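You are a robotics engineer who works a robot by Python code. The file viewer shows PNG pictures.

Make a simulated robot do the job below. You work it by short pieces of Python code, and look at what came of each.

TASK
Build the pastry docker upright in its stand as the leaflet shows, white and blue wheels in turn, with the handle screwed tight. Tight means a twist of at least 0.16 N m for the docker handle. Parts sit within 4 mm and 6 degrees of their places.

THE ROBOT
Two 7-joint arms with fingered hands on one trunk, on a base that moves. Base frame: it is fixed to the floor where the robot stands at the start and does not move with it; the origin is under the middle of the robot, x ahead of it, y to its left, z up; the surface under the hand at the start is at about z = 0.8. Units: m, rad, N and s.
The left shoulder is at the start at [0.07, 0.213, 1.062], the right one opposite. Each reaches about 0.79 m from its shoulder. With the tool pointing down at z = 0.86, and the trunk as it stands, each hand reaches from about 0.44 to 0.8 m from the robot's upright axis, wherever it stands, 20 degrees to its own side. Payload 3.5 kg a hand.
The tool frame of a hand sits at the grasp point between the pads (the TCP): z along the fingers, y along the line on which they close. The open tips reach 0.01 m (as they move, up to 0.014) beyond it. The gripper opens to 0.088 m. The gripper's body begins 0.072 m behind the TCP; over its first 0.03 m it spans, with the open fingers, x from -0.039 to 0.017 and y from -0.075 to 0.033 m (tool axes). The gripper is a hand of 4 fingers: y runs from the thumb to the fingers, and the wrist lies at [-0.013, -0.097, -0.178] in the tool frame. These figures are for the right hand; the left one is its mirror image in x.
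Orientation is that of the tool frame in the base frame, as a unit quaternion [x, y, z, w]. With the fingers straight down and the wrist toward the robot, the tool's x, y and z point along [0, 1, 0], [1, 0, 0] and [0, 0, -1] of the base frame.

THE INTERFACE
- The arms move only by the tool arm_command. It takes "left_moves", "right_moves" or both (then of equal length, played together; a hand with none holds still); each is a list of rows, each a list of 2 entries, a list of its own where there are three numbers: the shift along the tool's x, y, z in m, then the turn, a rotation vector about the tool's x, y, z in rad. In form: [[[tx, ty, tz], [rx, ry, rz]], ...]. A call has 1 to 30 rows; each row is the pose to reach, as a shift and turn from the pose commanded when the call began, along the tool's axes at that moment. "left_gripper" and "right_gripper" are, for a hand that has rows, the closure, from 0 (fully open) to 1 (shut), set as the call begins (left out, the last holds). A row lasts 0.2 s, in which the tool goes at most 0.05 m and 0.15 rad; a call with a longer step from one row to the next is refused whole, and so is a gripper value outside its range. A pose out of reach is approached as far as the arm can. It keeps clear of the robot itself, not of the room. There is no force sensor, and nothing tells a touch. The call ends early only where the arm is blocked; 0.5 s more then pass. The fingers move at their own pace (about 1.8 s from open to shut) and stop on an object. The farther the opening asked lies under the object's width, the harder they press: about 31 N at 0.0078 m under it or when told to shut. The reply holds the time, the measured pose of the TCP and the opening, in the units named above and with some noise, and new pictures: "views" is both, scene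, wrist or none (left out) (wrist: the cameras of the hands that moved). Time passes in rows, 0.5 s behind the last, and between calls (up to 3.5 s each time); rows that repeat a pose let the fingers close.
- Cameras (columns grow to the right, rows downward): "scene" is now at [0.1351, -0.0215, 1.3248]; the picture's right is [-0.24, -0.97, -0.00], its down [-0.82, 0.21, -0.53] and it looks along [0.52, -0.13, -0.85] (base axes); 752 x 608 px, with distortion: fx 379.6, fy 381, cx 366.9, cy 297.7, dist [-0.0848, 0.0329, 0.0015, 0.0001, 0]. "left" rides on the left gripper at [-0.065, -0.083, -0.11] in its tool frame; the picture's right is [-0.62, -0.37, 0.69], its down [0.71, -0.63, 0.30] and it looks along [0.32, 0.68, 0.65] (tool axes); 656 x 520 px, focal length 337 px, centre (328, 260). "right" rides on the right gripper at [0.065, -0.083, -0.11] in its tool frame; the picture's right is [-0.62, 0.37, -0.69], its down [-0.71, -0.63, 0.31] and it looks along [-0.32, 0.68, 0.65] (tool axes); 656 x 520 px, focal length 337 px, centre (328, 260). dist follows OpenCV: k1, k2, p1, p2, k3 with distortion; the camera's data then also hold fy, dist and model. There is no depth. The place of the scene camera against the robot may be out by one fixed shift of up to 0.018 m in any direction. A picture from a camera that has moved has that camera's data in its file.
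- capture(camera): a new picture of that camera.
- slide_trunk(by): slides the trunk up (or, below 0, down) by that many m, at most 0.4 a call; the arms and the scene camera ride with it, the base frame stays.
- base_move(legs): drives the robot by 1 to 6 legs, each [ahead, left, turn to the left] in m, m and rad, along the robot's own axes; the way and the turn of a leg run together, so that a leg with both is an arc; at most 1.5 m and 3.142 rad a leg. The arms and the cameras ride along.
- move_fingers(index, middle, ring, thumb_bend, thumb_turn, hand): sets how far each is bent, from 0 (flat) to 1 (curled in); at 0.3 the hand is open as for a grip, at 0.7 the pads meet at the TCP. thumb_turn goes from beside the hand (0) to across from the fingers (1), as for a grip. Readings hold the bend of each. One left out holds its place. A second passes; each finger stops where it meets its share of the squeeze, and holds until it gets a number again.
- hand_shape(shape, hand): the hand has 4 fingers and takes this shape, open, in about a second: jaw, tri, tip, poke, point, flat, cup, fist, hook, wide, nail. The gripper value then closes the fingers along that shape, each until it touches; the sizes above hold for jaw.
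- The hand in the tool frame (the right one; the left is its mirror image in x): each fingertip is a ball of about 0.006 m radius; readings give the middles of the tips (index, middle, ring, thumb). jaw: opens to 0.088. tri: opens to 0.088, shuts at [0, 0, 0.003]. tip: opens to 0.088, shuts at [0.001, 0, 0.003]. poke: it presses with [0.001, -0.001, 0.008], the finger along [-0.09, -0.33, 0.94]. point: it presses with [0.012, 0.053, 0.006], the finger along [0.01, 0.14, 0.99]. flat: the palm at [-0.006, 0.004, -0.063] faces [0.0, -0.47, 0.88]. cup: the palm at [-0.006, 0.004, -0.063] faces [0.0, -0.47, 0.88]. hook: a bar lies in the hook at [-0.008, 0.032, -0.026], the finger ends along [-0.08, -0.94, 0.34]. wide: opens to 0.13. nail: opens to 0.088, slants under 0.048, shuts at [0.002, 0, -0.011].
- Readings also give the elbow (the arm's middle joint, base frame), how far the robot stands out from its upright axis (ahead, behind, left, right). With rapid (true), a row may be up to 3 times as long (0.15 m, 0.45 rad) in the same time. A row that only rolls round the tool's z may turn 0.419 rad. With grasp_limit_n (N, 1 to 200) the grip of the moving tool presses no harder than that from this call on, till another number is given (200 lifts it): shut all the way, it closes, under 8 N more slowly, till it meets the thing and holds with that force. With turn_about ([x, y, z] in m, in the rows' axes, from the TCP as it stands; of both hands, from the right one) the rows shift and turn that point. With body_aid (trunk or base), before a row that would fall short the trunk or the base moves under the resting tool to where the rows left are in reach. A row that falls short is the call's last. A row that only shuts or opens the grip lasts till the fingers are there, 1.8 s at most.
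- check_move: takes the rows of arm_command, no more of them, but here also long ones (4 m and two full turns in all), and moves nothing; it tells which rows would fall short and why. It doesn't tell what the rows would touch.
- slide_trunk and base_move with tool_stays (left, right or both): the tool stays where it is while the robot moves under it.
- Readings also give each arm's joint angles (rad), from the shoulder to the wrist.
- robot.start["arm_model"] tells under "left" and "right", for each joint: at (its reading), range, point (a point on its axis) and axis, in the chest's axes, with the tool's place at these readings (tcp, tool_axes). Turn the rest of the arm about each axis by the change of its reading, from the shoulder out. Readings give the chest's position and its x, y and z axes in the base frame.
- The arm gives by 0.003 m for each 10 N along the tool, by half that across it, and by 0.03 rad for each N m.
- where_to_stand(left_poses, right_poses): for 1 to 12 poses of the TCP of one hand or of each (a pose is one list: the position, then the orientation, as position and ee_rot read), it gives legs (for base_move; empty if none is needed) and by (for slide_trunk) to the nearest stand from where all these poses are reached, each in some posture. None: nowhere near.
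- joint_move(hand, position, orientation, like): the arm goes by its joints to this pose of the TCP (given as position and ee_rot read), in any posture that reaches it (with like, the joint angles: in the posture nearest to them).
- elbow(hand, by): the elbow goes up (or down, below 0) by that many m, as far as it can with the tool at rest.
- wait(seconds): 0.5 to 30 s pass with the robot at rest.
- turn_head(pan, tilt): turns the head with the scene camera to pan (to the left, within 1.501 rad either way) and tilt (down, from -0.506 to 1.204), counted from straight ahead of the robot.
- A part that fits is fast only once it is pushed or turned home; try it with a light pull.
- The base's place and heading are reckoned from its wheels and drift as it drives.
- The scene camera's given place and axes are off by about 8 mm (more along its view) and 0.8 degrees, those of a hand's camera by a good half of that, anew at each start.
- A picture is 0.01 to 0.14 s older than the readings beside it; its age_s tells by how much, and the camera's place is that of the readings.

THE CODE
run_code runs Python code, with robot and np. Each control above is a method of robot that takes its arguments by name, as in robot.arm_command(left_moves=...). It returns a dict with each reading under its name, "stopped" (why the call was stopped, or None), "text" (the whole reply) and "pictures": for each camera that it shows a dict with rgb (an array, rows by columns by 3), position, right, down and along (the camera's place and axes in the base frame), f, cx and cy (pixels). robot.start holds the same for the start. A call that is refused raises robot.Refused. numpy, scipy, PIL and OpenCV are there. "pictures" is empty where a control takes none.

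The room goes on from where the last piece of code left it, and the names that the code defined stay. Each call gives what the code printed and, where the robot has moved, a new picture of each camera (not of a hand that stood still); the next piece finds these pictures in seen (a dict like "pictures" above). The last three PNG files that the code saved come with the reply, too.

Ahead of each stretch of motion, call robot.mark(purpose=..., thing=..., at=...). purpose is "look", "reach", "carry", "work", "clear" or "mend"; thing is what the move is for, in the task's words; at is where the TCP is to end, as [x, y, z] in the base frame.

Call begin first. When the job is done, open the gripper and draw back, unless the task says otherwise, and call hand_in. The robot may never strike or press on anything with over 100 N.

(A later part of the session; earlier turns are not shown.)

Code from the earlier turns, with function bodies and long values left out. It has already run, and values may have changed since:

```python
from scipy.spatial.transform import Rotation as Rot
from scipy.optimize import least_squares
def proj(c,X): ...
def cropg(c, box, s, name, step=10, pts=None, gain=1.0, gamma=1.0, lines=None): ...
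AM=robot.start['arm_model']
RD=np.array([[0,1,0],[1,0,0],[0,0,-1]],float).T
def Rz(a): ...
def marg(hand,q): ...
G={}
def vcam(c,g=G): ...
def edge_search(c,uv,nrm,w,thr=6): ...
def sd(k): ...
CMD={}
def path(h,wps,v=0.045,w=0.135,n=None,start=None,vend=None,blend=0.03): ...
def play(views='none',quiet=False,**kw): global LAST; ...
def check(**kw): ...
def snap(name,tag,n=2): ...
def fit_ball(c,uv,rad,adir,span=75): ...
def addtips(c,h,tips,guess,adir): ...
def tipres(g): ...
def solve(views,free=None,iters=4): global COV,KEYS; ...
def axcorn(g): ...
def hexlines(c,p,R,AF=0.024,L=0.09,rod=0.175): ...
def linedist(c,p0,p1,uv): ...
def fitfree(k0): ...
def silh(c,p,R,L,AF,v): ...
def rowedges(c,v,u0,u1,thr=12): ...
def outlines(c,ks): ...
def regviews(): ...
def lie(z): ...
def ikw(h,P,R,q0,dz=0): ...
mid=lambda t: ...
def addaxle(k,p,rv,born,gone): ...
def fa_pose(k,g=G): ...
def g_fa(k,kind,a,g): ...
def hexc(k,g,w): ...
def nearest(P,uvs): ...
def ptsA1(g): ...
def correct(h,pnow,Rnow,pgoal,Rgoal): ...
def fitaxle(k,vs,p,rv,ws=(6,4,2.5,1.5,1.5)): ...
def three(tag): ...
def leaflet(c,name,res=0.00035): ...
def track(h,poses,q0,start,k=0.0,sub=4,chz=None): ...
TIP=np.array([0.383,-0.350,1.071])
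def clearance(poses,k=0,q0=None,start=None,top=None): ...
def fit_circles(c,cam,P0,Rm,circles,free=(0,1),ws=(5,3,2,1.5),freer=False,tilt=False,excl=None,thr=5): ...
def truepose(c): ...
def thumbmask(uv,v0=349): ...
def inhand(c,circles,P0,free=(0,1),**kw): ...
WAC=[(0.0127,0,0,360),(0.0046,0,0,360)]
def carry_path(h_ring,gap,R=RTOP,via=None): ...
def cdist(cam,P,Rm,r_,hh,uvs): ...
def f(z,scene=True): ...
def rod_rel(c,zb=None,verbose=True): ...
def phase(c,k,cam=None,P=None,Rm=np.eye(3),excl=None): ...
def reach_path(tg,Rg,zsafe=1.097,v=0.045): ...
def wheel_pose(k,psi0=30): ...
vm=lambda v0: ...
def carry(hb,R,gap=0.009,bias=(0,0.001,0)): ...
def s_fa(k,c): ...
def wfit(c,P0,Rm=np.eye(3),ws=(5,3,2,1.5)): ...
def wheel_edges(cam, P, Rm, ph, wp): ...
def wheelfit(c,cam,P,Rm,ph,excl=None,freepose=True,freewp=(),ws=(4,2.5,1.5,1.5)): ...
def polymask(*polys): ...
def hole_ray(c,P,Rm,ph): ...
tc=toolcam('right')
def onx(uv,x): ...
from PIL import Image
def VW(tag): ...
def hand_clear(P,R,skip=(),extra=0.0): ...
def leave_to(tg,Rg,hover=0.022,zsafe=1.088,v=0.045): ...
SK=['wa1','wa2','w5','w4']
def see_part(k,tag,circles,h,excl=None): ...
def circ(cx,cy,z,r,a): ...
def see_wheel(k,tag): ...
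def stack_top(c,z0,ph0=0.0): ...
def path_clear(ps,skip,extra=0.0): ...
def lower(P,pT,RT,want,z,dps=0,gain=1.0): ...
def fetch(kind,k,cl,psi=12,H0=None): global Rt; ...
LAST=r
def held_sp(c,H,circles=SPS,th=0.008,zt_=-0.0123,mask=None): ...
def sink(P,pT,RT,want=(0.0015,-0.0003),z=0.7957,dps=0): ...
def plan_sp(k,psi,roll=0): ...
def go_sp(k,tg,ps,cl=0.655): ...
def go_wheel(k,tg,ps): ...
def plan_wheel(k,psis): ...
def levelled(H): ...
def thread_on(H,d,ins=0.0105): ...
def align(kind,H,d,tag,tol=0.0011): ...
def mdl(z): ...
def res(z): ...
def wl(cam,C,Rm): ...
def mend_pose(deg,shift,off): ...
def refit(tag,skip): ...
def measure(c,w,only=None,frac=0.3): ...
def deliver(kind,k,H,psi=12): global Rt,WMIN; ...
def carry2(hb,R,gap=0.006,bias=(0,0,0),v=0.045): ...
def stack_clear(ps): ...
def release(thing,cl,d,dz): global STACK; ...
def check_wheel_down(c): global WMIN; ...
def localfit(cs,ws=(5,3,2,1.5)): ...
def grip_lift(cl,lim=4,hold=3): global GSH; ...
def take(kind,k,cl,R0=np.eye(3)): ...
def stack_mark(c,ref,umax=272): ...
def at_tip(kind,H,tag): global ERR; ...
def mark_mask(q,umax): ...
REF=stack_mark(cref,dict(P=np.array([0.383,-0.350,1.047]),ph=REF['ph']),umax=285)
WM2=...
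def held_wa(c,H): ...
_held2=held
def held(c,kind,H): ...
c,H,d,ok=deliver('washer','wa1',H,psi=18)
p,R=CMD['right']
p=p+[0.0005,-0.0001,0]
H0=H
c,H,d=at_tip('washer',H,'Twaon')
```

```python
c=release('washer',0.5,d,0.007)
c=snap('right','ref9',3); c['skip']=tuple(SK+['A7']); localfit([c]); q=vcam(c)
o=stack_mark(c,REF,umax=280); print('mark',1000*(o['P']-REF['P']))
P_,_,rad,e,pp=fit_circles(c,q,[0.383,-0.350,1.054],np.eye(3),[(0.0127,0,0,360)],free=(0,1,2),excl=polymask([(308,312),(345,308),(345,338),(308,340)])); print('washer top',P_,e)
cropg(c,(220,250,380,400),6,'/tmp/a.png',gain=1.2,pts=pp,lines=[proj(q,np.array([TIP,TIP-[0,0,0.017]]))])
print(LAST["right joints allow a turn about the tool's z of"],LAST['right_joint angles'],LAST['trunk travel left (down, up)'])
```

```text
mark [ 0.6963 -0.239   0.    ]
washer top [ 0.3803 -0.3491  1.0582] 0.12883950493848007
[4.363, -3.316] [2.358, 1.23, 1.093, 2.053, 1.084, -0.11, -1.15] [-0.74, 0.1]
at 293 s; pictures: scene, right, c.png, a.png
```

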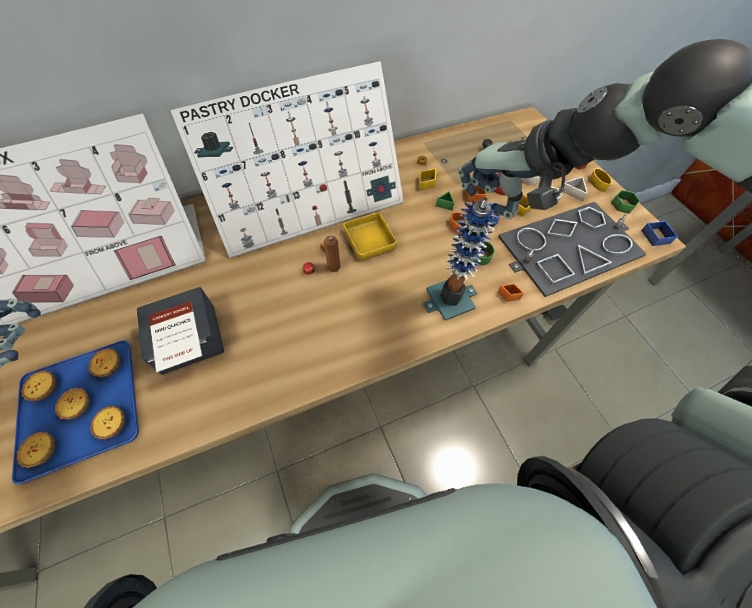

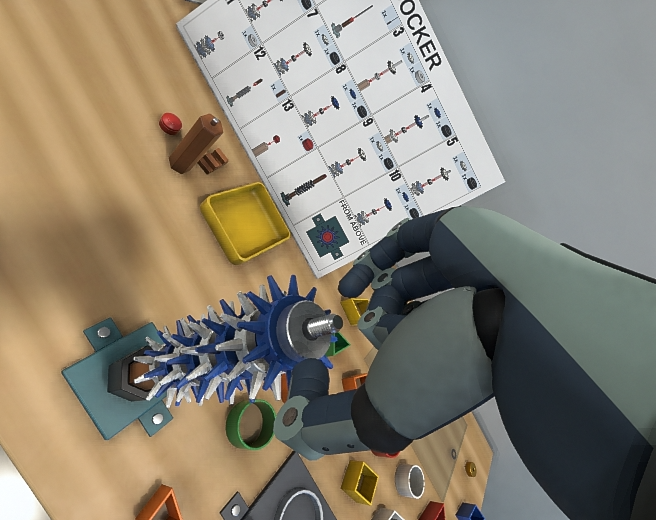

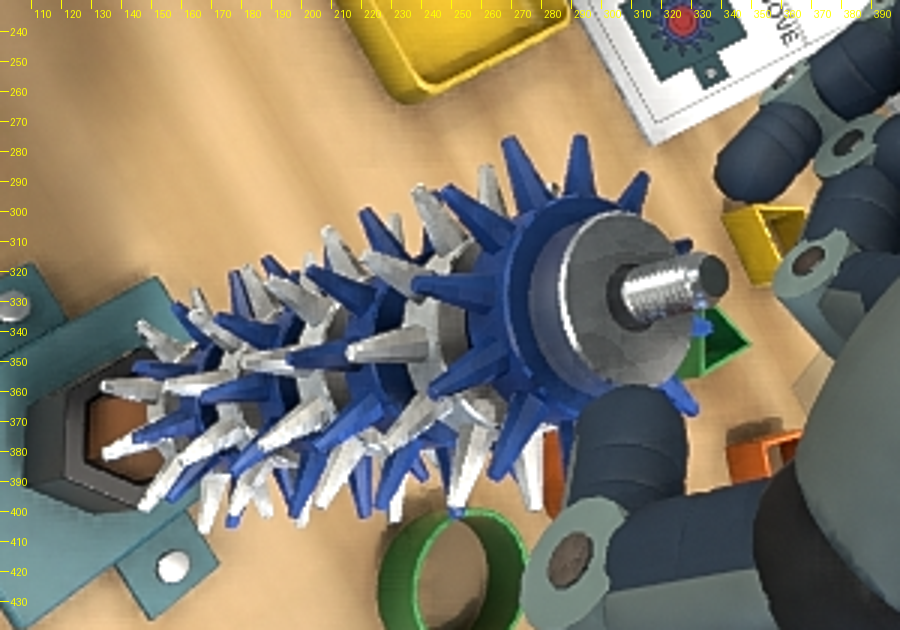

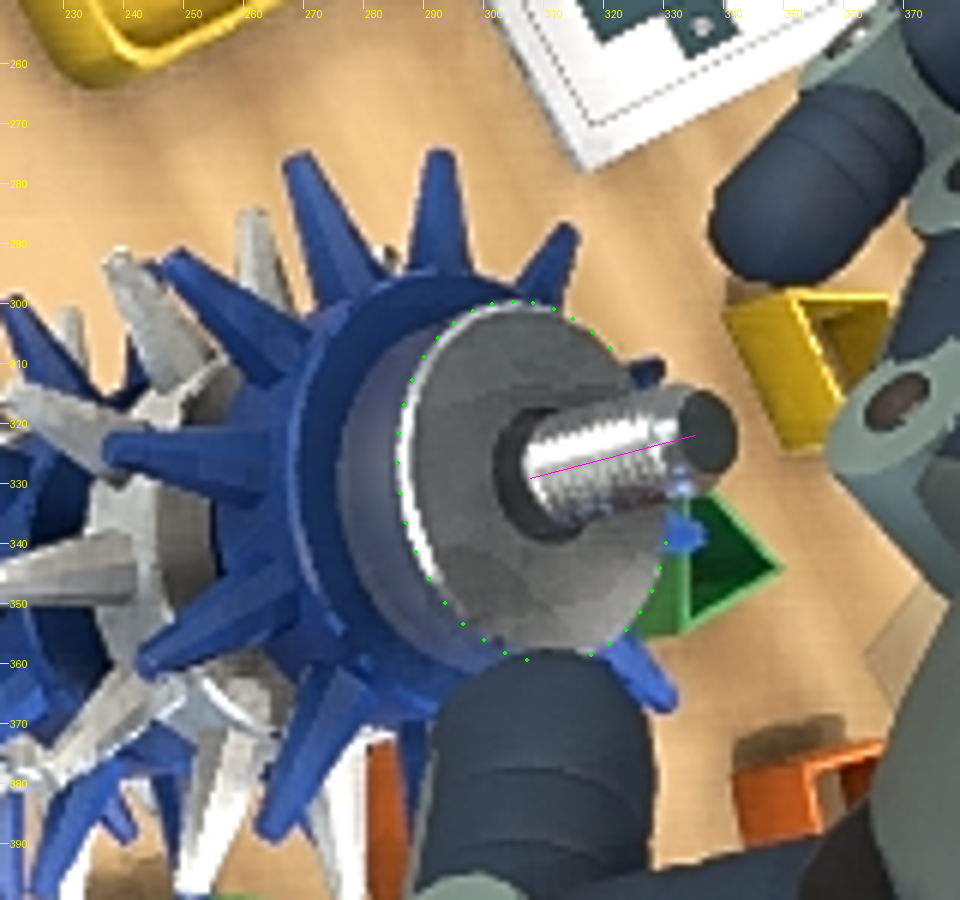

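```python
def hex_edges(cam,P,Rm,L,AF=0.0237,zs=None,ends=True):
    """P: centre of the bottom face; Rm z axis: toward the peg; corners at 0,60.. in Rm's xy"""
    rc=AF/np.sqrt(3); a=np.arange(6)*np.pi/3; Cn=np.c_[rc*np.cos(a),rc*np.sin(a),0*a]; o=Rm.T@(cam['position']-P)
    fn=np.c_[np.cos(a+np.pi/6),np.sin(a+np.pi/6),0*a]; vis=fn@o>AF/2
    X=[];T=[];ID=[]
    for i in range(6):
        if vis[i] or vis[i-1]:
            for z in (np.linspace(0.006,L-0.008,10) if zs is None else zs): X.append(Cn[i]+[0,0,z]); T.append([0,0,1.]); ID.append((i,vis[i] and vis[i-1]))
        if vis[i] and ends:
            for f in (0.25,0.5,0.75): X.append(Cn[i]*(1-f)+Cn[(i+1)%6]*f+[0,0,0.0005]); T.append(Cn[(i+1)%6]-Cn[i]); ID.append((10+i,False))
    return np.array(X),np.array(T),ID
def hexfit(c,cam,P,Rm,L=0.088,free=(0,1,5),excl=None,ws=(6,4,2.5,1.5),zs=None,AF=0.0237,prior=None,thr=2.5):
    P=np.array(P,float); Pi,Ri=P.copy(),Rm.copy()
    for w in ws:
        X,T,ID=hex_edges(cam,P,Rm,L,AF,zs); uv=proj(cam,X@Rm.T+P); t=proj(cam,(X+T*1e-4/np.linalg.norm(T,axis=1)[:,None])@Rm.T+P)-uv; t/=np.linalg.norm(t,axis=1)[:,None]; n=np.c_[-t[:,1],t[:,0]]
        m,ok=edge_search(c,uv,n,w,thr)
        if excl is not None: ok&=~excl(uv)
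        def un(z):
            f=np.zeros(7); f[list(free)]=z
            return P+f[:3],Rm@Rot.from_rotvec(f[3:6]*[10,10,70]).as_matrix(),AF+f[6]
        def res(z):
            P_,R_,A_=un(z); r_=((proj(cam,(X*[A_/AF,A_/AF,1])@R_.T+P_)-m)*n).sum(1)[ok]
            return r_ if prior is None else np.r_[r_,prior(P_,R_)]
        s=least_squares(res,np.zeros(len(free)),loss='cauchy',f_scale=0.5,x_scale=0.001); P,Rm,AF=un(s.x)
    X,T,ID2=hex_edges(cam,P,Rm,L,AF,zs)
    return P,Rm,AF,np.median(np.abs(s.fun)),m[ok]
ims=[]
for t_ in ('Rs5','Rs5b','Rs6','Rs4','Rs4b','Rw3'):
    v=VW(t_); P_,R_,AF_,e,pp=hexfit(v,vcam(v),[0.546,-0.160,G['zt']],Rz(16),free=(0,1,5,6),ws=(10,6,4,2.5,1.5))
    print(t_,P_,round(np.degrees(np.arctan2(R_[1,0],R_[0,0])),1),round(1000*AF_,1),round(e,2),len(pp))
    if t_ in ('Rs5','Rs6'): ims.append(cropg(v,(230,70,480,270) if t_=='Rs5' else (10,50,320,350),3.2 if t_=='Rs5' else 2.13,None,gain=1.3,pts=pp,lines=hexlines(vcam(v),P_+[0,0,0.088],R_,AF_,0.088,0.009)))
im=Image.new('RGB',(1460,640)); im.paste(ims[0],(0,0)); im.paste(ims[1],(800,0)); im.save('/tmp/a.png')
lo,hi=np.array(AM['right']['range']).T
for chz in (1.177,1.227,1.272):
    st=(CMD['right'][0]+[0,0,chz-1.177],CMD['right'][1]); T0=np.array([0.383,-0.350,1.143])
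    for sg in (1,-1):
        poses=[(T0,Rz(18)@RD)]+[(T0,Rz(18+sg*a_)@RD) for a_ in range(10,261,10)]
        o=track('right',poses,LAST['right_joint angles'],st,k=0.3,chz=chz); n_=next((i for i,x in enumerate(o) if x[2]>0.002),len(o))
        print(chz,'limit psi',18+sg*10*(n_-1),'q',np.round(o[n_-1][0],2),'min margin to 120deg',round(min(marg('right',x[0]) for x in o[:13]),2))
```

```text
Rs5 [ 0.5472 -0.1608  0.8011] 11.2 23.8 0.16 49
Rs5b [ 0.5469 -0.1606  0.8011] 11.1 23.8 0.23 49
Rs6 [ 0.5463 -0.1604  0.8011] 11.5 23.8 0.1 36
Rs4 [ 0.5463 -0.1591  0.8011] 11.2 23.6 0.23 49
Rs4b [ 0.5465 -0.1593  0.8011] 11.6 23.7 0.22 48
Rw3 [ 0.5467 -0.1604  0.8011] 10.0 23.8 0.2 49
1.177 limit psi 218 q [ 2.4  -0.11 -0.43  1.18 -1.41 -1.78 -2.82] min margin to 120deg 0.14
1.177 limit psi -132 q [ 2.42 -0.32 -0.13  1.31  1.36 -1.38  0.89] min margin to 120deg 0.04
1.227 limit psi 208 q [ 2.32 -0.19 -0.55  1.25 -1.25 -1.59 -2.9 ] min margin to 120deg 0.08
1.227 limit psi -242 q [ 2.26  0.19  0.08  1.06  1.37 -1.88  2.6 ] min margin to 120deg 0.05
1.272 limit psi 208 q [ 2.19 -0.3  -0.73  1.28 -1.29 -1.38 -2.96] min margin to 120deg 0.05
1.272 limit psi -242 q [ 2.19  0.4   0.46  1.09  1.42 -1.51  2.76] min margin to 120deg 0.06
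at 293 s; pictures: a.png
```

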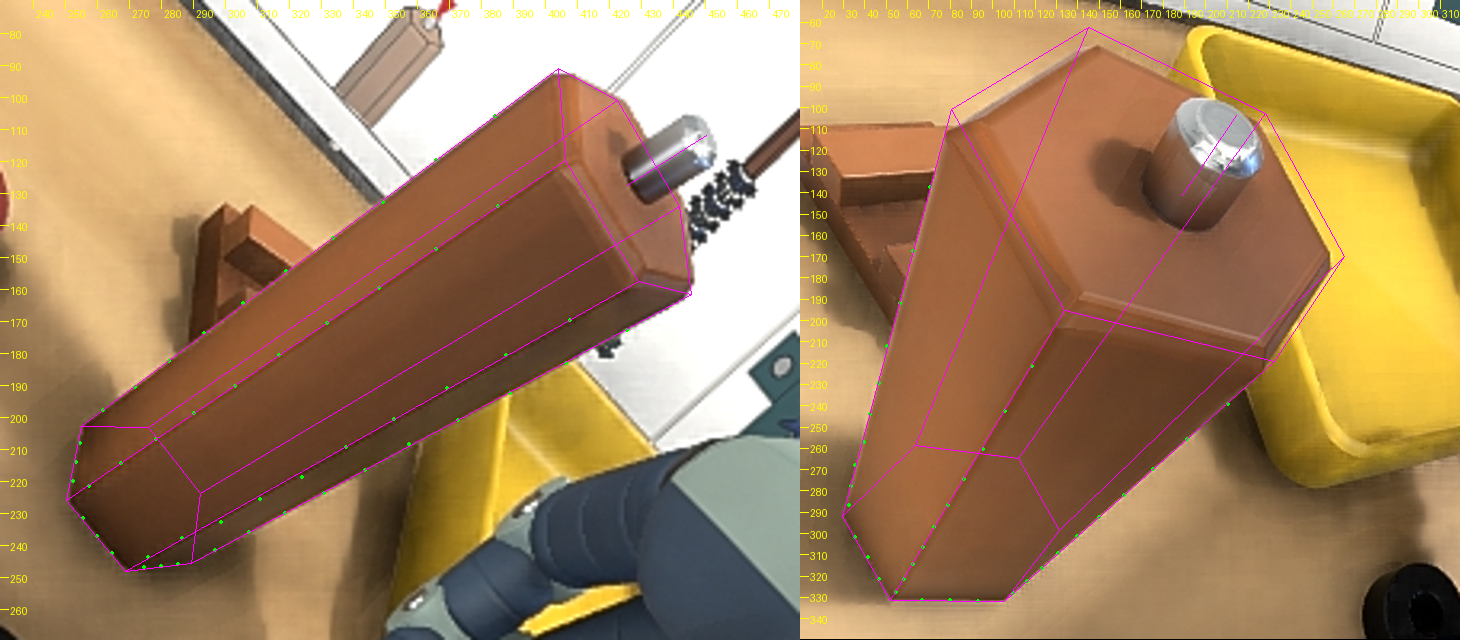

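```python
T0=np.array([0.383,-0.350,1.145])
seq=list(range(20,161,20))+list(range(140,-121,-20))+list(range(-100,161,20))
o=track('right',[(T0,Rz(a_)@RD) for a_ in seq],LAST['right_joint angles'],CMD['right'],k=0.3)
for a_,(q_,p_,e_) in zip(seq,o):
    if a_%40==0: print(a_,np.round(q_,2),'elbow',np.round(p_[3],2),'wrist',np.round(p_[5],2),round(marg('right',q_),2),round(e_,4))
up=[(CMD['right'][0]+[0,0,0.04],CMD['right'][1]),(T0,Rz(18)@RD)]
check(right=up+[(T0,Rz(a_)@RD) for a_ in list(range(40,141,20))+list(range(120,-101,-20))])
HP=np.array([0.5466,-0.1602,G['zt']]); RH=Rz(-18.7)@RD
ps=leave_to(HP+[0,0,0.075],RH,hover=0.05); print(len(ps),clearance(ps+[(HP+[0,0,0.07],RH)],k=0.3)[0],stack_clear(ps[2:])); print(np.round([p for p,_ in ps],3))
```

```text
40 [ 2.48  1.1   1.13  1.76  1.18 -0.55 -1.56] elbow [ 0.07 -0.49  1.29] wrist [ 0.32 -0.42  1.32] 0.29 0.0
80 [ 2.46  0.81  0.85  1.37  1.22 -1.13 -2.42] elbow [ 0.12 -0.45  1.34] wrist [ 0.38 -0.45  1.32] 0.25 0.0
120 [ 2.48  0.34  0.2   1.2   0.69 -1.76 -2.91] elbow [ 0.18 -0.35  1.38] wrist [ 0.44 -0.43  1.32] 0.09 0.0
160 [ 2.45  0.16 -0.04  1.18 -0.09 -1.91 -2.94] elbow [ 0.2  -0.31  1.38] wrist [ 0.48 -0.37  1.32] 0.06 0.0
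120 [ 2.52  0.42  0.21  1.26  0.33 -1.71 -2.54] elbow [ 0.16 -0.37  1.38] wrist [ 0.44 -0.43  1.32] 0.3 0.0
80 [ 2.65  0.75  0.49  1.49  0.69 -1.22 -2.08] elbow [ 0.1  -0.44  1.36] wrist [ 0.38 -0.45  1.32] 0.32 0.0
40 [ 2.78  1.    0.66  1.8   0.87 -0.65 -1.45] elbow [ 0.05 -0.48  1.33] wrist [ 0.32 -0.42  1.32] 0.19 0.0
0 [ 2.81  0.96  0.76  2.02  1.09 -0.22 -0.7 ] elbow [ 0.04 -0.47  1.35] wrist [ 0.29 -0.36  1.32] 0.15 0.0
-40 [ 2.75  0.64  0.78  2.03  1.33 -0.16  0.09] elbow [ 0.09 -0.4   1.4 ] wrist [ 0.3  -0.3   1.32] 0.14 0.0
-80 [ 2.69  0.23  0.6   1.79  1.41 -0.49  0.64] elbow [ 0.14 -0.3   1.43] wrist [ 0.35 -0.26  1.32] 0.05 0.0
-120 [ 2.53 -0.18  0.14  1.41  1.41 -1.11  0.86] elbow [ 0.19 -0.2   1.4 ] wrist [ 0.42 -0.26  1.32] 0.06 0.0001
-80 [ 2.81  0.04  0.33  1.85  1.06 -0.63  0.74] elbow [ 0.12 -0.25  1.45] wrist [ 0.35 -0.26  1.32] 0.16 0.0
-40 [ 2.93  0.43  0.45  2.06  0.98 -0.26  0.17] elbow [ 0.06 -0.35  1.44] wrist [ 0.3  -0.3   1.32] 0.03 0.0
0 [ 2.93  0.87  0.57  2.04  0.94 -0.26 -0.67] elbow [ 0.03 -0.45  1.37] wrist [ 0.29 -0.36  1.32] 0.04 0.0
40 [ 2.81  0.97  0.59  1.81  0.82 -0.66 -1.43] elbow [ 0.04 -0.47  1.34] wrist [ 0.32 -0.42  1.32] 0.16 0.0
80 [ 2.65  0.75  0.49  1.49  0.69 -1.22 -2.08] elbow [ 0.1  -0.44  1.36] wrist [ 0.38 -0.45  1.32] 0.32 0.0
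120 [ 2.52  0.42  0.21  1.26  0.35 -1.71 -2.56] elbow [ 0.16 -0.37  1.38] wrist [ 0.44 -0.43  1.32] 0.3 0.0
160 [ 2.45  0.18 -0.02  1.18 -0.17 -1.91 -2.84] elbow [ 0.2  -0.31  1.38] wrist [ 0.48 -0.37  1.32] 0.09 0.0
every row is in reach
right fingertips at the last pose, as now bent (base frame): [[0.379, -0.373, 1.156], [0.375, -0.345, 1.185], [0.363, -0.34, 1.192], [0.387, -0.324, 1.156]]
10 min arm-axle 0.149, end q [ 1.75  0.12  0.99  1.33  0.96  0.34 -0.15] elbow [ 0.29 -0.28  1.21] margin 0.35 err 0.0002 44.9
[[ 0.384 -0.351  1.081]
 [ 0.404 -0.327  1.093]
 [ 0.43  -0.297  1.087]
 [ 0.452 -0.271  1.064]
 [ 0.473 -0.247  1.04 ]
 [ 0.494 -0.222  1.015]
 [ 0.511 -0.201  0.985]
 [ 0.528 -0.182  0.954]
 [ 0.54  -0.168  0.932]
 [ 0.547 -0.16   0.926]]
at 293 s; pictures: scene
```

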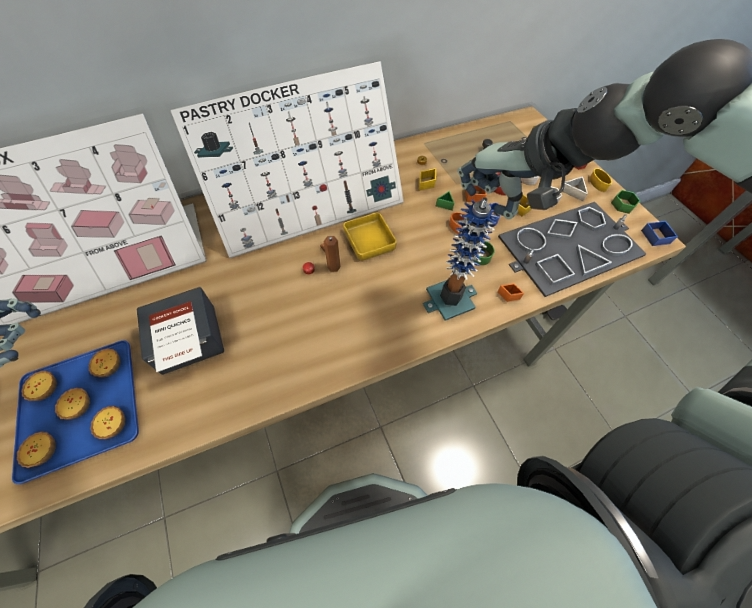

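```python
robot.mark(purpose='reach',thing='docker handle',at=[0.5466,-0.1602,0.876])
ps=leave_to(HP+[-0.0005,-0.0005,0.075],RH,hover=0.052)
r=play(right=ps)
r=robot.hand_shape(shape='tri',hand='right'); LAST=r; print(r['right_fingertips'],r['right_gripper_width'])
c=snap('right','Rh1',2); c['skip']=tuple(SK+['A7']); localfit([c]); print([(m[0],len(m[1])) for m in c['M']]); pT,RT=truepose(c)
P_,R_,AF_,e,pp=hexfit(c,vcam(c),HP,Rz(11.3),free=(0,1,5),ws=(6,4,2.5,1.5)); print(P_,np.degrees(np.arctan2(R_[1,0],R_[0,0])),e,len(pp),'tool',RT.T@(P_+[0,0,0.075]-pT),'pT-cmd',pT-CMD['right'][0])
cropg(c,(130,230,430,460),4,'/tmp/a.png',gain=1.3,pts=pp,lines=hexlines(vcam(c),P_+[0,0,0.088],R_,AF_,0.088,0.009))
```

```text
right t 295.2 at [ 0.541  -0.1609  0.928 ] err mm [-5.1 -0.2 -0.1] rot mrad [-2.  3.  5.] w 0.0437 q [1.847, 0.185, 1.1, 1.431, 1.101, 0.314, -0.145] elb [0.28, -0.2992, 1.2403] chest z 1.1771
[[0.0061, 0.0491, 0.002], [-0.0084, 0.0442, 0.0039], [-0.0211, -0.0056, -0.0469], [0.0007, -0.0492, 0.0021]] 0.0813
 (no landmarks)
[]
[ 0.5482 -0.1613  0.8011] 12.873400398902154 0.3106895791456745 49 tool [0.0013 0.0045 0.0528] pT-cmd [-0.0024 -0.0002  0.0008]
at 296 s; pictures: scene, right, a.png
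```

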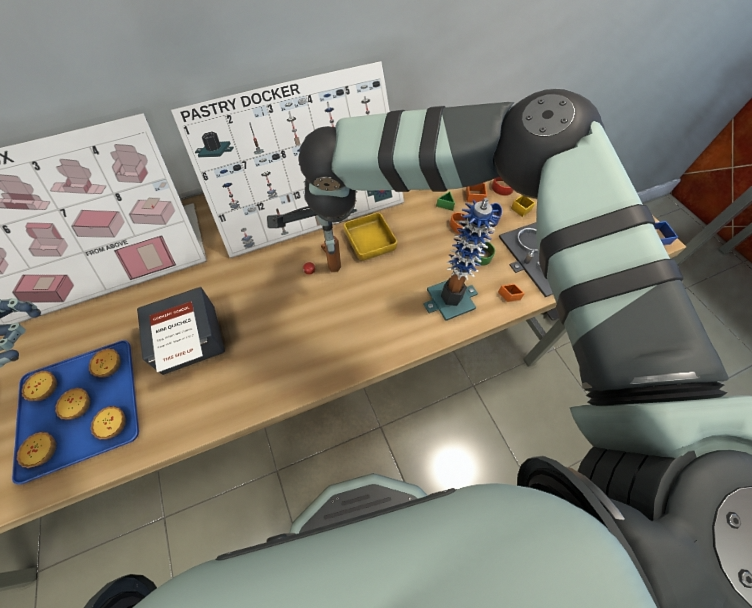

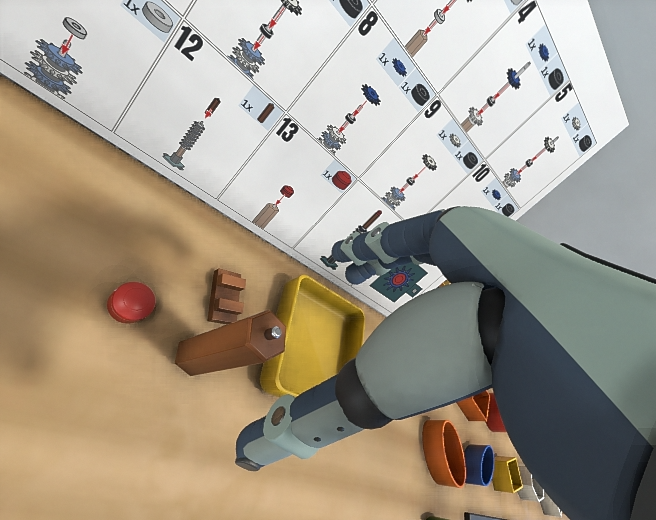

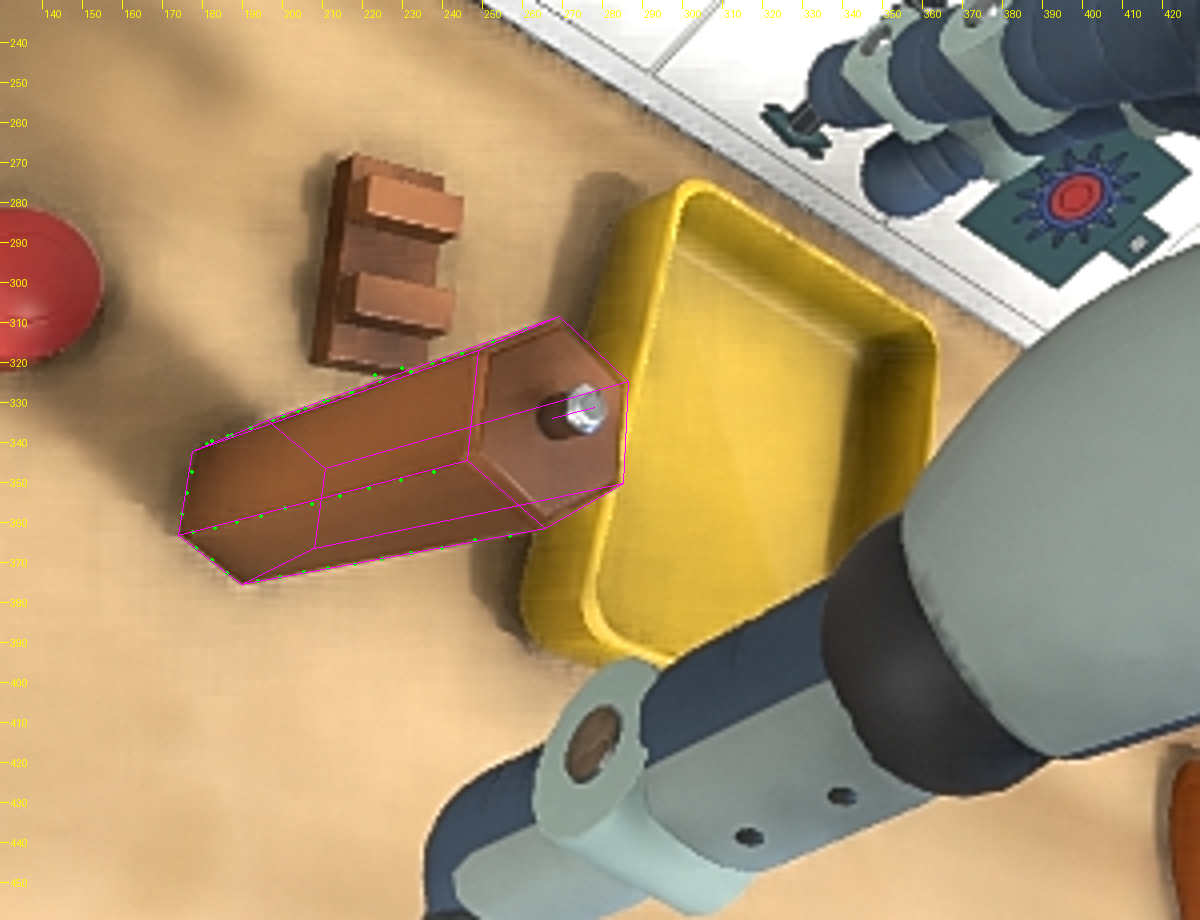

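```python
tg=np.array([0.5474,-0.1613,0.8755]); RH=Rz(-18.2)@RD
r=play(right=path('right',[(tg+[0,0,0.03],RH),(tg,RH)],n=4,blend=0.008),right_gripper=0.55); print(r['right_fingertips'])
c=snap('right','Rh2',2); pT,RT=truepose(c)
TM=polymask([(325,250),(400,200),(460,300),(450,470),(255,470),(262,372),(290,345),(325,350),(352,330),(356,305),(328,300)])
P_,R_,AF_,e,pp=hexfit(c,vcam(c),P_,R_,free=(0,1,5),ws=(6,4,2.5,1.5),excl=TM); print(P_,np.degrees(np.arctan2(R_[1,0],R_[0,0])),e,len(pp),'tool',RT.T@(P_+[0,0,0.075]-pT),'pT-cmd',pT-CMD['right'][0])
cropg(c,(160,230,430,460),4,'/tmp/a.png',gain=1.3,pts=pp,lines=hexlines(vcam(c),P_+[0,0,0.088],R_,AF_,0.088,0.009))
```

```text
right t 297.5 at [ 0.5452 -0.1628  0.8747] err mm [-2.2 -1.5 -0.8] rot mrad [-1.  2. -3.] w 0.044 q [1.744, 0.154, 1.033, 1.368, 1.0, 0.372, -0.164] elb [0.2869, -0.2931, 1.2139] chest z 1.1771
[[0.0069, 0.0276, 0.0046], [-0.0067, 0.0267, 0.0049], [-0.0211, -0.0056, -0.0469], [0.0, -0.0282, 0.0026]]
[ 0.5479 -0.1604  0.8011] 11.619590500462841 0.3292311626939798 44 tool [0.0005 0.0016 0.0002] pT-cmd [-0.0012  0.0009  0.0007]
at 297 s; pictures: scene, right, a.png
```

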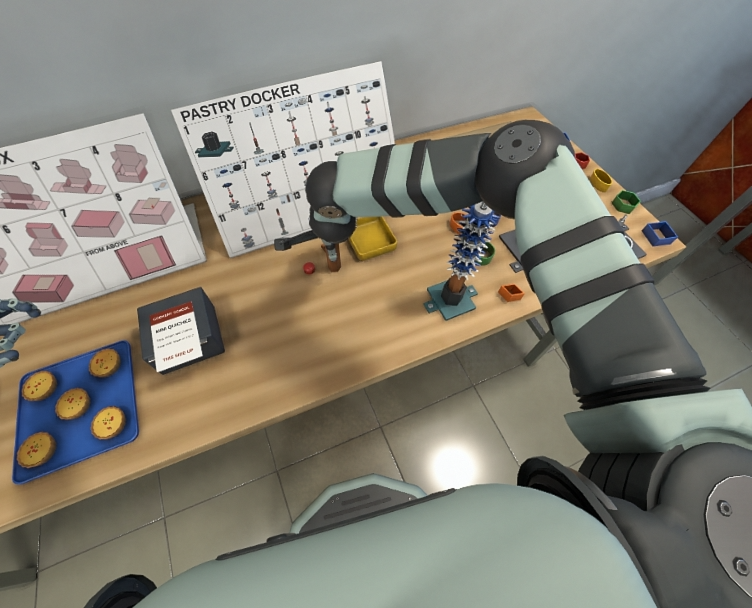

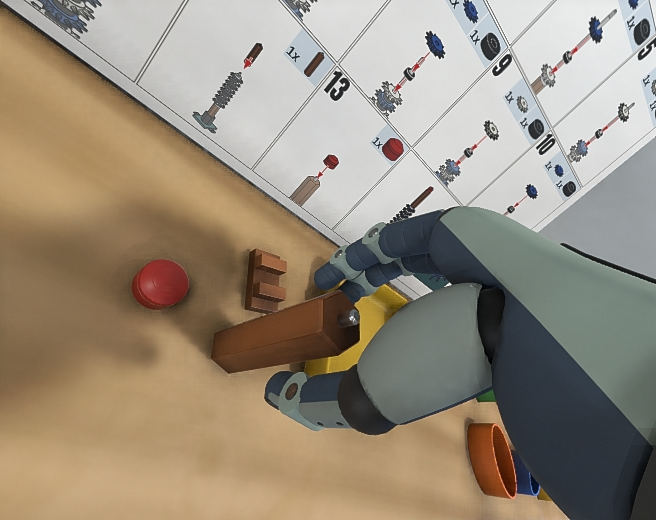

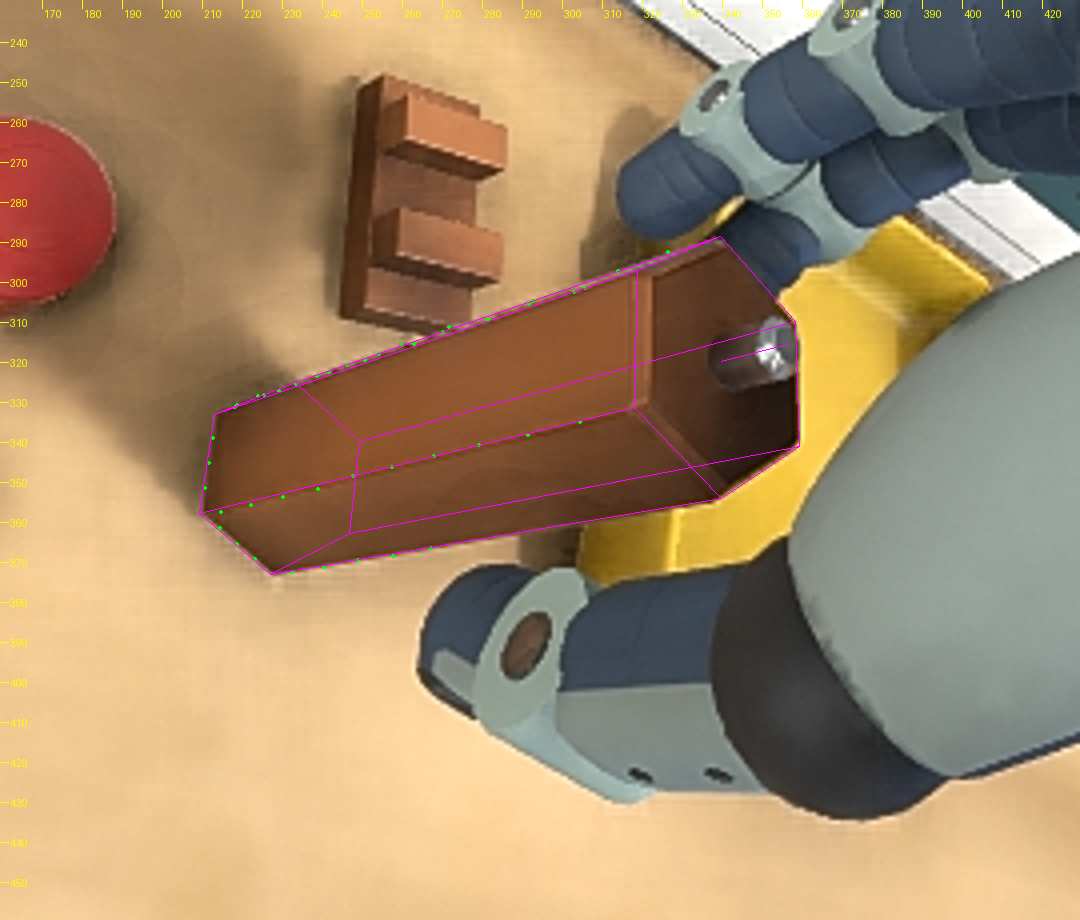

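```python
p0,R_0=CMD['right']; p0=p0+R_0@[0.0004,0.0011,0]
robot.mark(purpose='carry',thing='docker handle',at=[0.383,-0.350,1.147])
r=play(right=[(p0,R_0)]*5+[(p0+[0,0,0.005],R_0),(p0+[0,0,0.014],R_0)],right_gripper=0.80,grasp_limit_n=12); print(r['right_fingertips'])
c=snap('right','Gh',2)
TM=polymask([(305,250),(400,200),(460,300),(450,470),(262,470),(266,362),(284,342),(310,336),(330,345),(352,330),(356,305),(330,300),(308,300)])
HH0=dict(P=RT.T@(P_-pT)-[0.0004,0.0011,0],Rm=RT.T@R_)
def held_h(c,Hh,zfix=None,excl=None):
    z0=Hh['P'][2] if zfix is None else zfix
    # the grip point lies between the finger tips: a soft prior on the depth
    def prior(P,R): return np.array([(P[2]-z0)/0.0015])
    P,Rm,AF,e,pp=hexfit(c,tc,Hh['P'],Hh['Rm'],free=(0,1,2,3,4,5),excl=excl or TM,AF=0.0238,prior=prior,ws=(6,4,2.5,1.5))
    g=P+Rm[:,2]*(P[2]-0.004)/-Rm[2,2]
    print(' handle bottom',np.round(1000*P,1),'at grip',np.round(1000*g,1),'lean deg',np.round(np.degrees(-Rm[:2,2]),2),'corner',round(np.degrees(np.arctan2(Rm[1,0],Rm[0,0]))%60,1),'e',round(e,2),len(pp))
    return dict(P=P,Rm=Rm,pp=pp,e=e,g=g)
Hh=held_h(c,HH0)
cropg(c,(160,230,430,460),4,'/tmp/a.png',gain=1.3,pts=Hh['pp'],lines=hexlines(tc,Hh['P']+Hh['Rm'][:,2]*0.088,Hh['Rm'],0.0238,0.088,0.009))
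```

```text
right t 299.4 at [ 0.5468 -0.1627  0.8903] err mm [-1.8 -1.4  0.8] rot mrad [-1.  2. -3.] w 0.0198 q [1.773, 0.159, 1.042, 1.377, 1.018, 0.349, -0.164] elb [0.2841, -0.2916, 1.2217] chest z 1.1771
[[0.0066, 0.0158, 0.0035], [-0.0075, 0.0137, 0.003], [-0.0208, -0.0062, -0.0521], [-0.0002, -0.0159, 0.0018]]
 handle bottom [ 1.3 -0.2 74.5] at grip [2.2 0.2 4. ] lean deg [-0.67 -0.25] corner 54.1 e 0.16 39
at 299 s; pictures: scene, right, a.png
```

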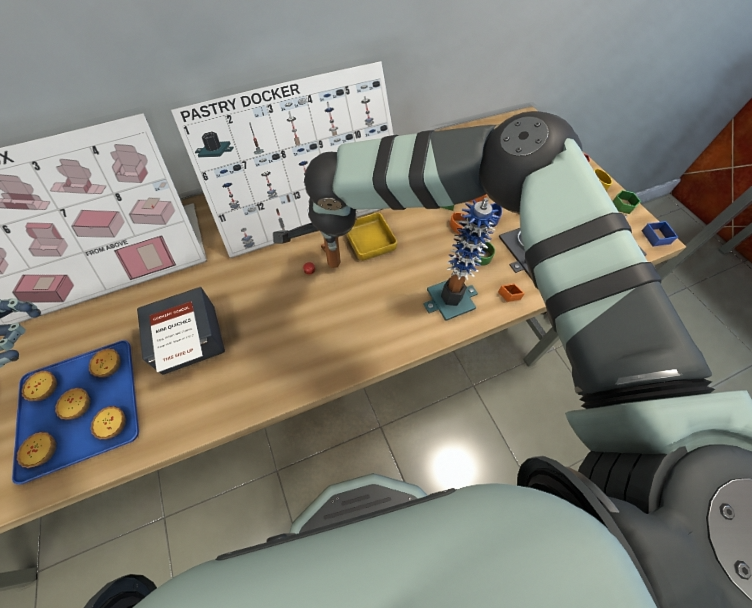

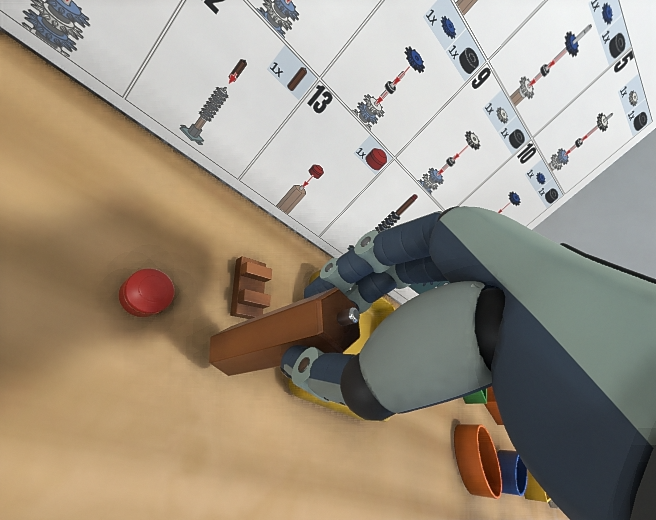

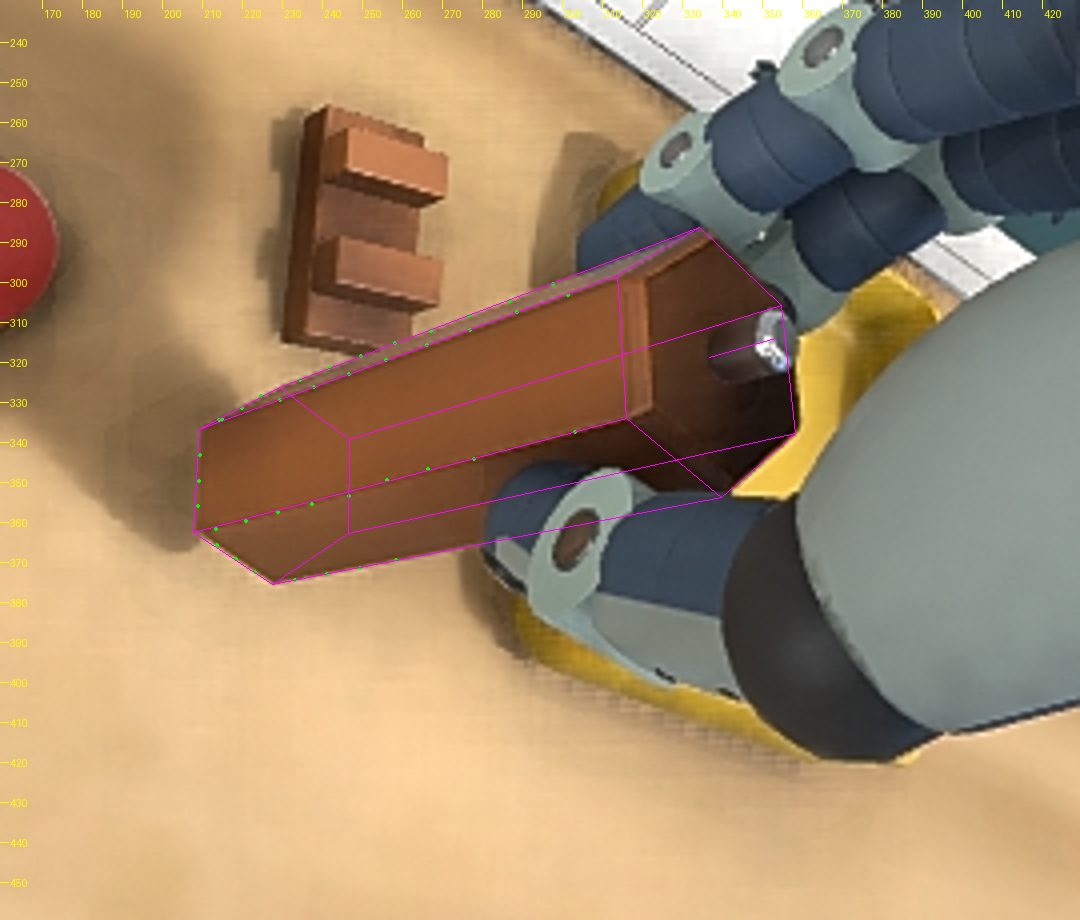

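```python
def hR(psi,Hh):
    ax=-Hh['Rm'][:,2]; w_=np.cross(ax,[0,0,1.]); return Rz(psi)@RD@Rot.from_rotvec(w_).as_matrix()
Re=hR(120,Hh); end=TIP+[0,0,0.0012+0.012]-Re@Hh['P']; print(end,Re@Hh['Rm'][:,2])
ps=path('right',[(np.array([0.546,-0.165,0.96]),Rz(-10)@RD),(np.array([0.495,-0.225,1.09]),Rz(28)@RD),(np.array([0.435,-0.29,1.172]),Rz(78)@RD),(end+[0,0,0.012],Re),(end,Re)],blend=0.025)
print(len(ps),clearance(ps,k=0.3)[0]); check(right=ps)
b_=np.array([p+R@Hh['P'] for p,R in ps]); print(np.round(np.c_[np.linalg.norm(b_[:,:2]-TIP[:2],axis=1),b_[:,2]],3).tolist())
```

```text
[ 0.385  -0.349   1.1587] [-0. -0.  1.]
21 min arm-axle 0.158, end q [ 2.51  0.39  0.2   1.21  0.38 -1.77 -2.59] elbow [ 0.17 -0.36  1.38] margin 0.22 err 0.0002
every row is in reach
right fingertips at the last pose, as now bent (base frame): [[0.37, -0.338, 1.156], [0.384, -0.333, 1.156], [0.406, -0.343, 1.211], [0.392, -0.363, 1.157]]
[[0.251, 0.84], [0.247, 0.882], [0.233, 0.91], [0.217, 0.935], [0.202, 0.96], [0.187, 0.985], [0.172, 1.009], [0.158, 1.025], [0.145, 1.037], [0.132, 1.048], [0.119, 1.06], [0.106, 1.072], [0.093, 1.084], [0.08, 1.096], [0.067, 1.097], [0.053, 1.097], [0.039, 1.097], [0.026, 1.097], [0.012, 1.096], [0.003, 1.095], [0.0, 1.084]]
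at 299 s; pictures: scene
```

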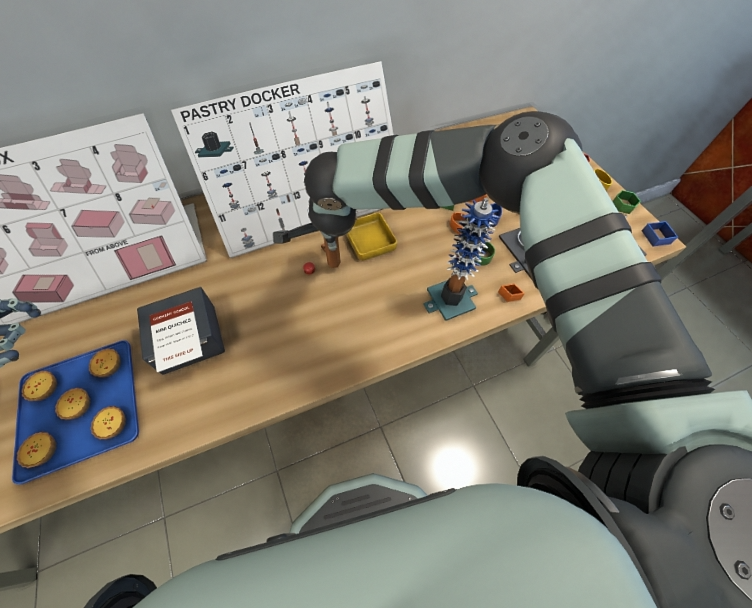

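```python
r=play(right=ps[:-1]+[(end+[0,0,0.004],Re),(end,Re)]); print(r['right_fingertips'],r["right joints allow a turn about the tool's z of"])
STACK=1.054
c=snap('right','Th1',2); c['skip']=tuple(SK+['A7']); localfit([c]); print([(m[0],len(m[1])) for m in c['M']]); pT,RT=truepose(c); print('pT-cmd',pT-CMD['right'][0])
Hh=held_h(c,Hh,zfix=0.0745); print('bottom-TIP',1000*(pT+RT@Hh['P']-TIP),'axis',np.degrees((RT@Hh['Rm'][:,2])[:2]))
cropg(c,(110,270,370,440),5,'/tmp/a.png',gain=1.3,pts=Hh['pp'],lines=[proj(vcam(c),np.array([TIP,TIP-[0,0,0.017]]))])
cs_=snap('scene','Th1s',3)
cropg(cs_,(450,130,540,240),10,'/tmp/b.png',gain=1.3,gamma=0.8,lines=[proj(vcam(cs_),np.array([TIP,TIP-[0,0,0.017]]))])
```

```text
right t 304.3 at [ 0.3827 -0.349   1.1587] err mm [-2.3  0.   0. ] rot mrad [0. 2. 2.] w 0.0185 q [2.539, 0.412, 0.195, 1.241, 0.298, -1.758, -2.512] elb [0.1591, -0.3647, 1.3837] chest z 1.1764
[[0.0072, 0.0162, 0.0038], [-0.0071, 0.0139, 0.0034], [-0.0209, -0.0043, -0.0546], [-0.0002, -0.0159, 0.0018]] [4.189, -1.745]
[('st', 16)]
pT-cmd [-0.0015 -0.0015  0.0005]
 handle bottom [ 1.2 -1.1 74.6] at grip [ 8.9 -7.7  4. ] lean deg [-6.22  5.32] corner 54.2 e 0.4 39
bottom-TIP [-0.9018 -2.3095 13.6375] axis [-1.9988 -7.512 ]
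at 304 s; pictures: scene, right, a.png, b.png
```

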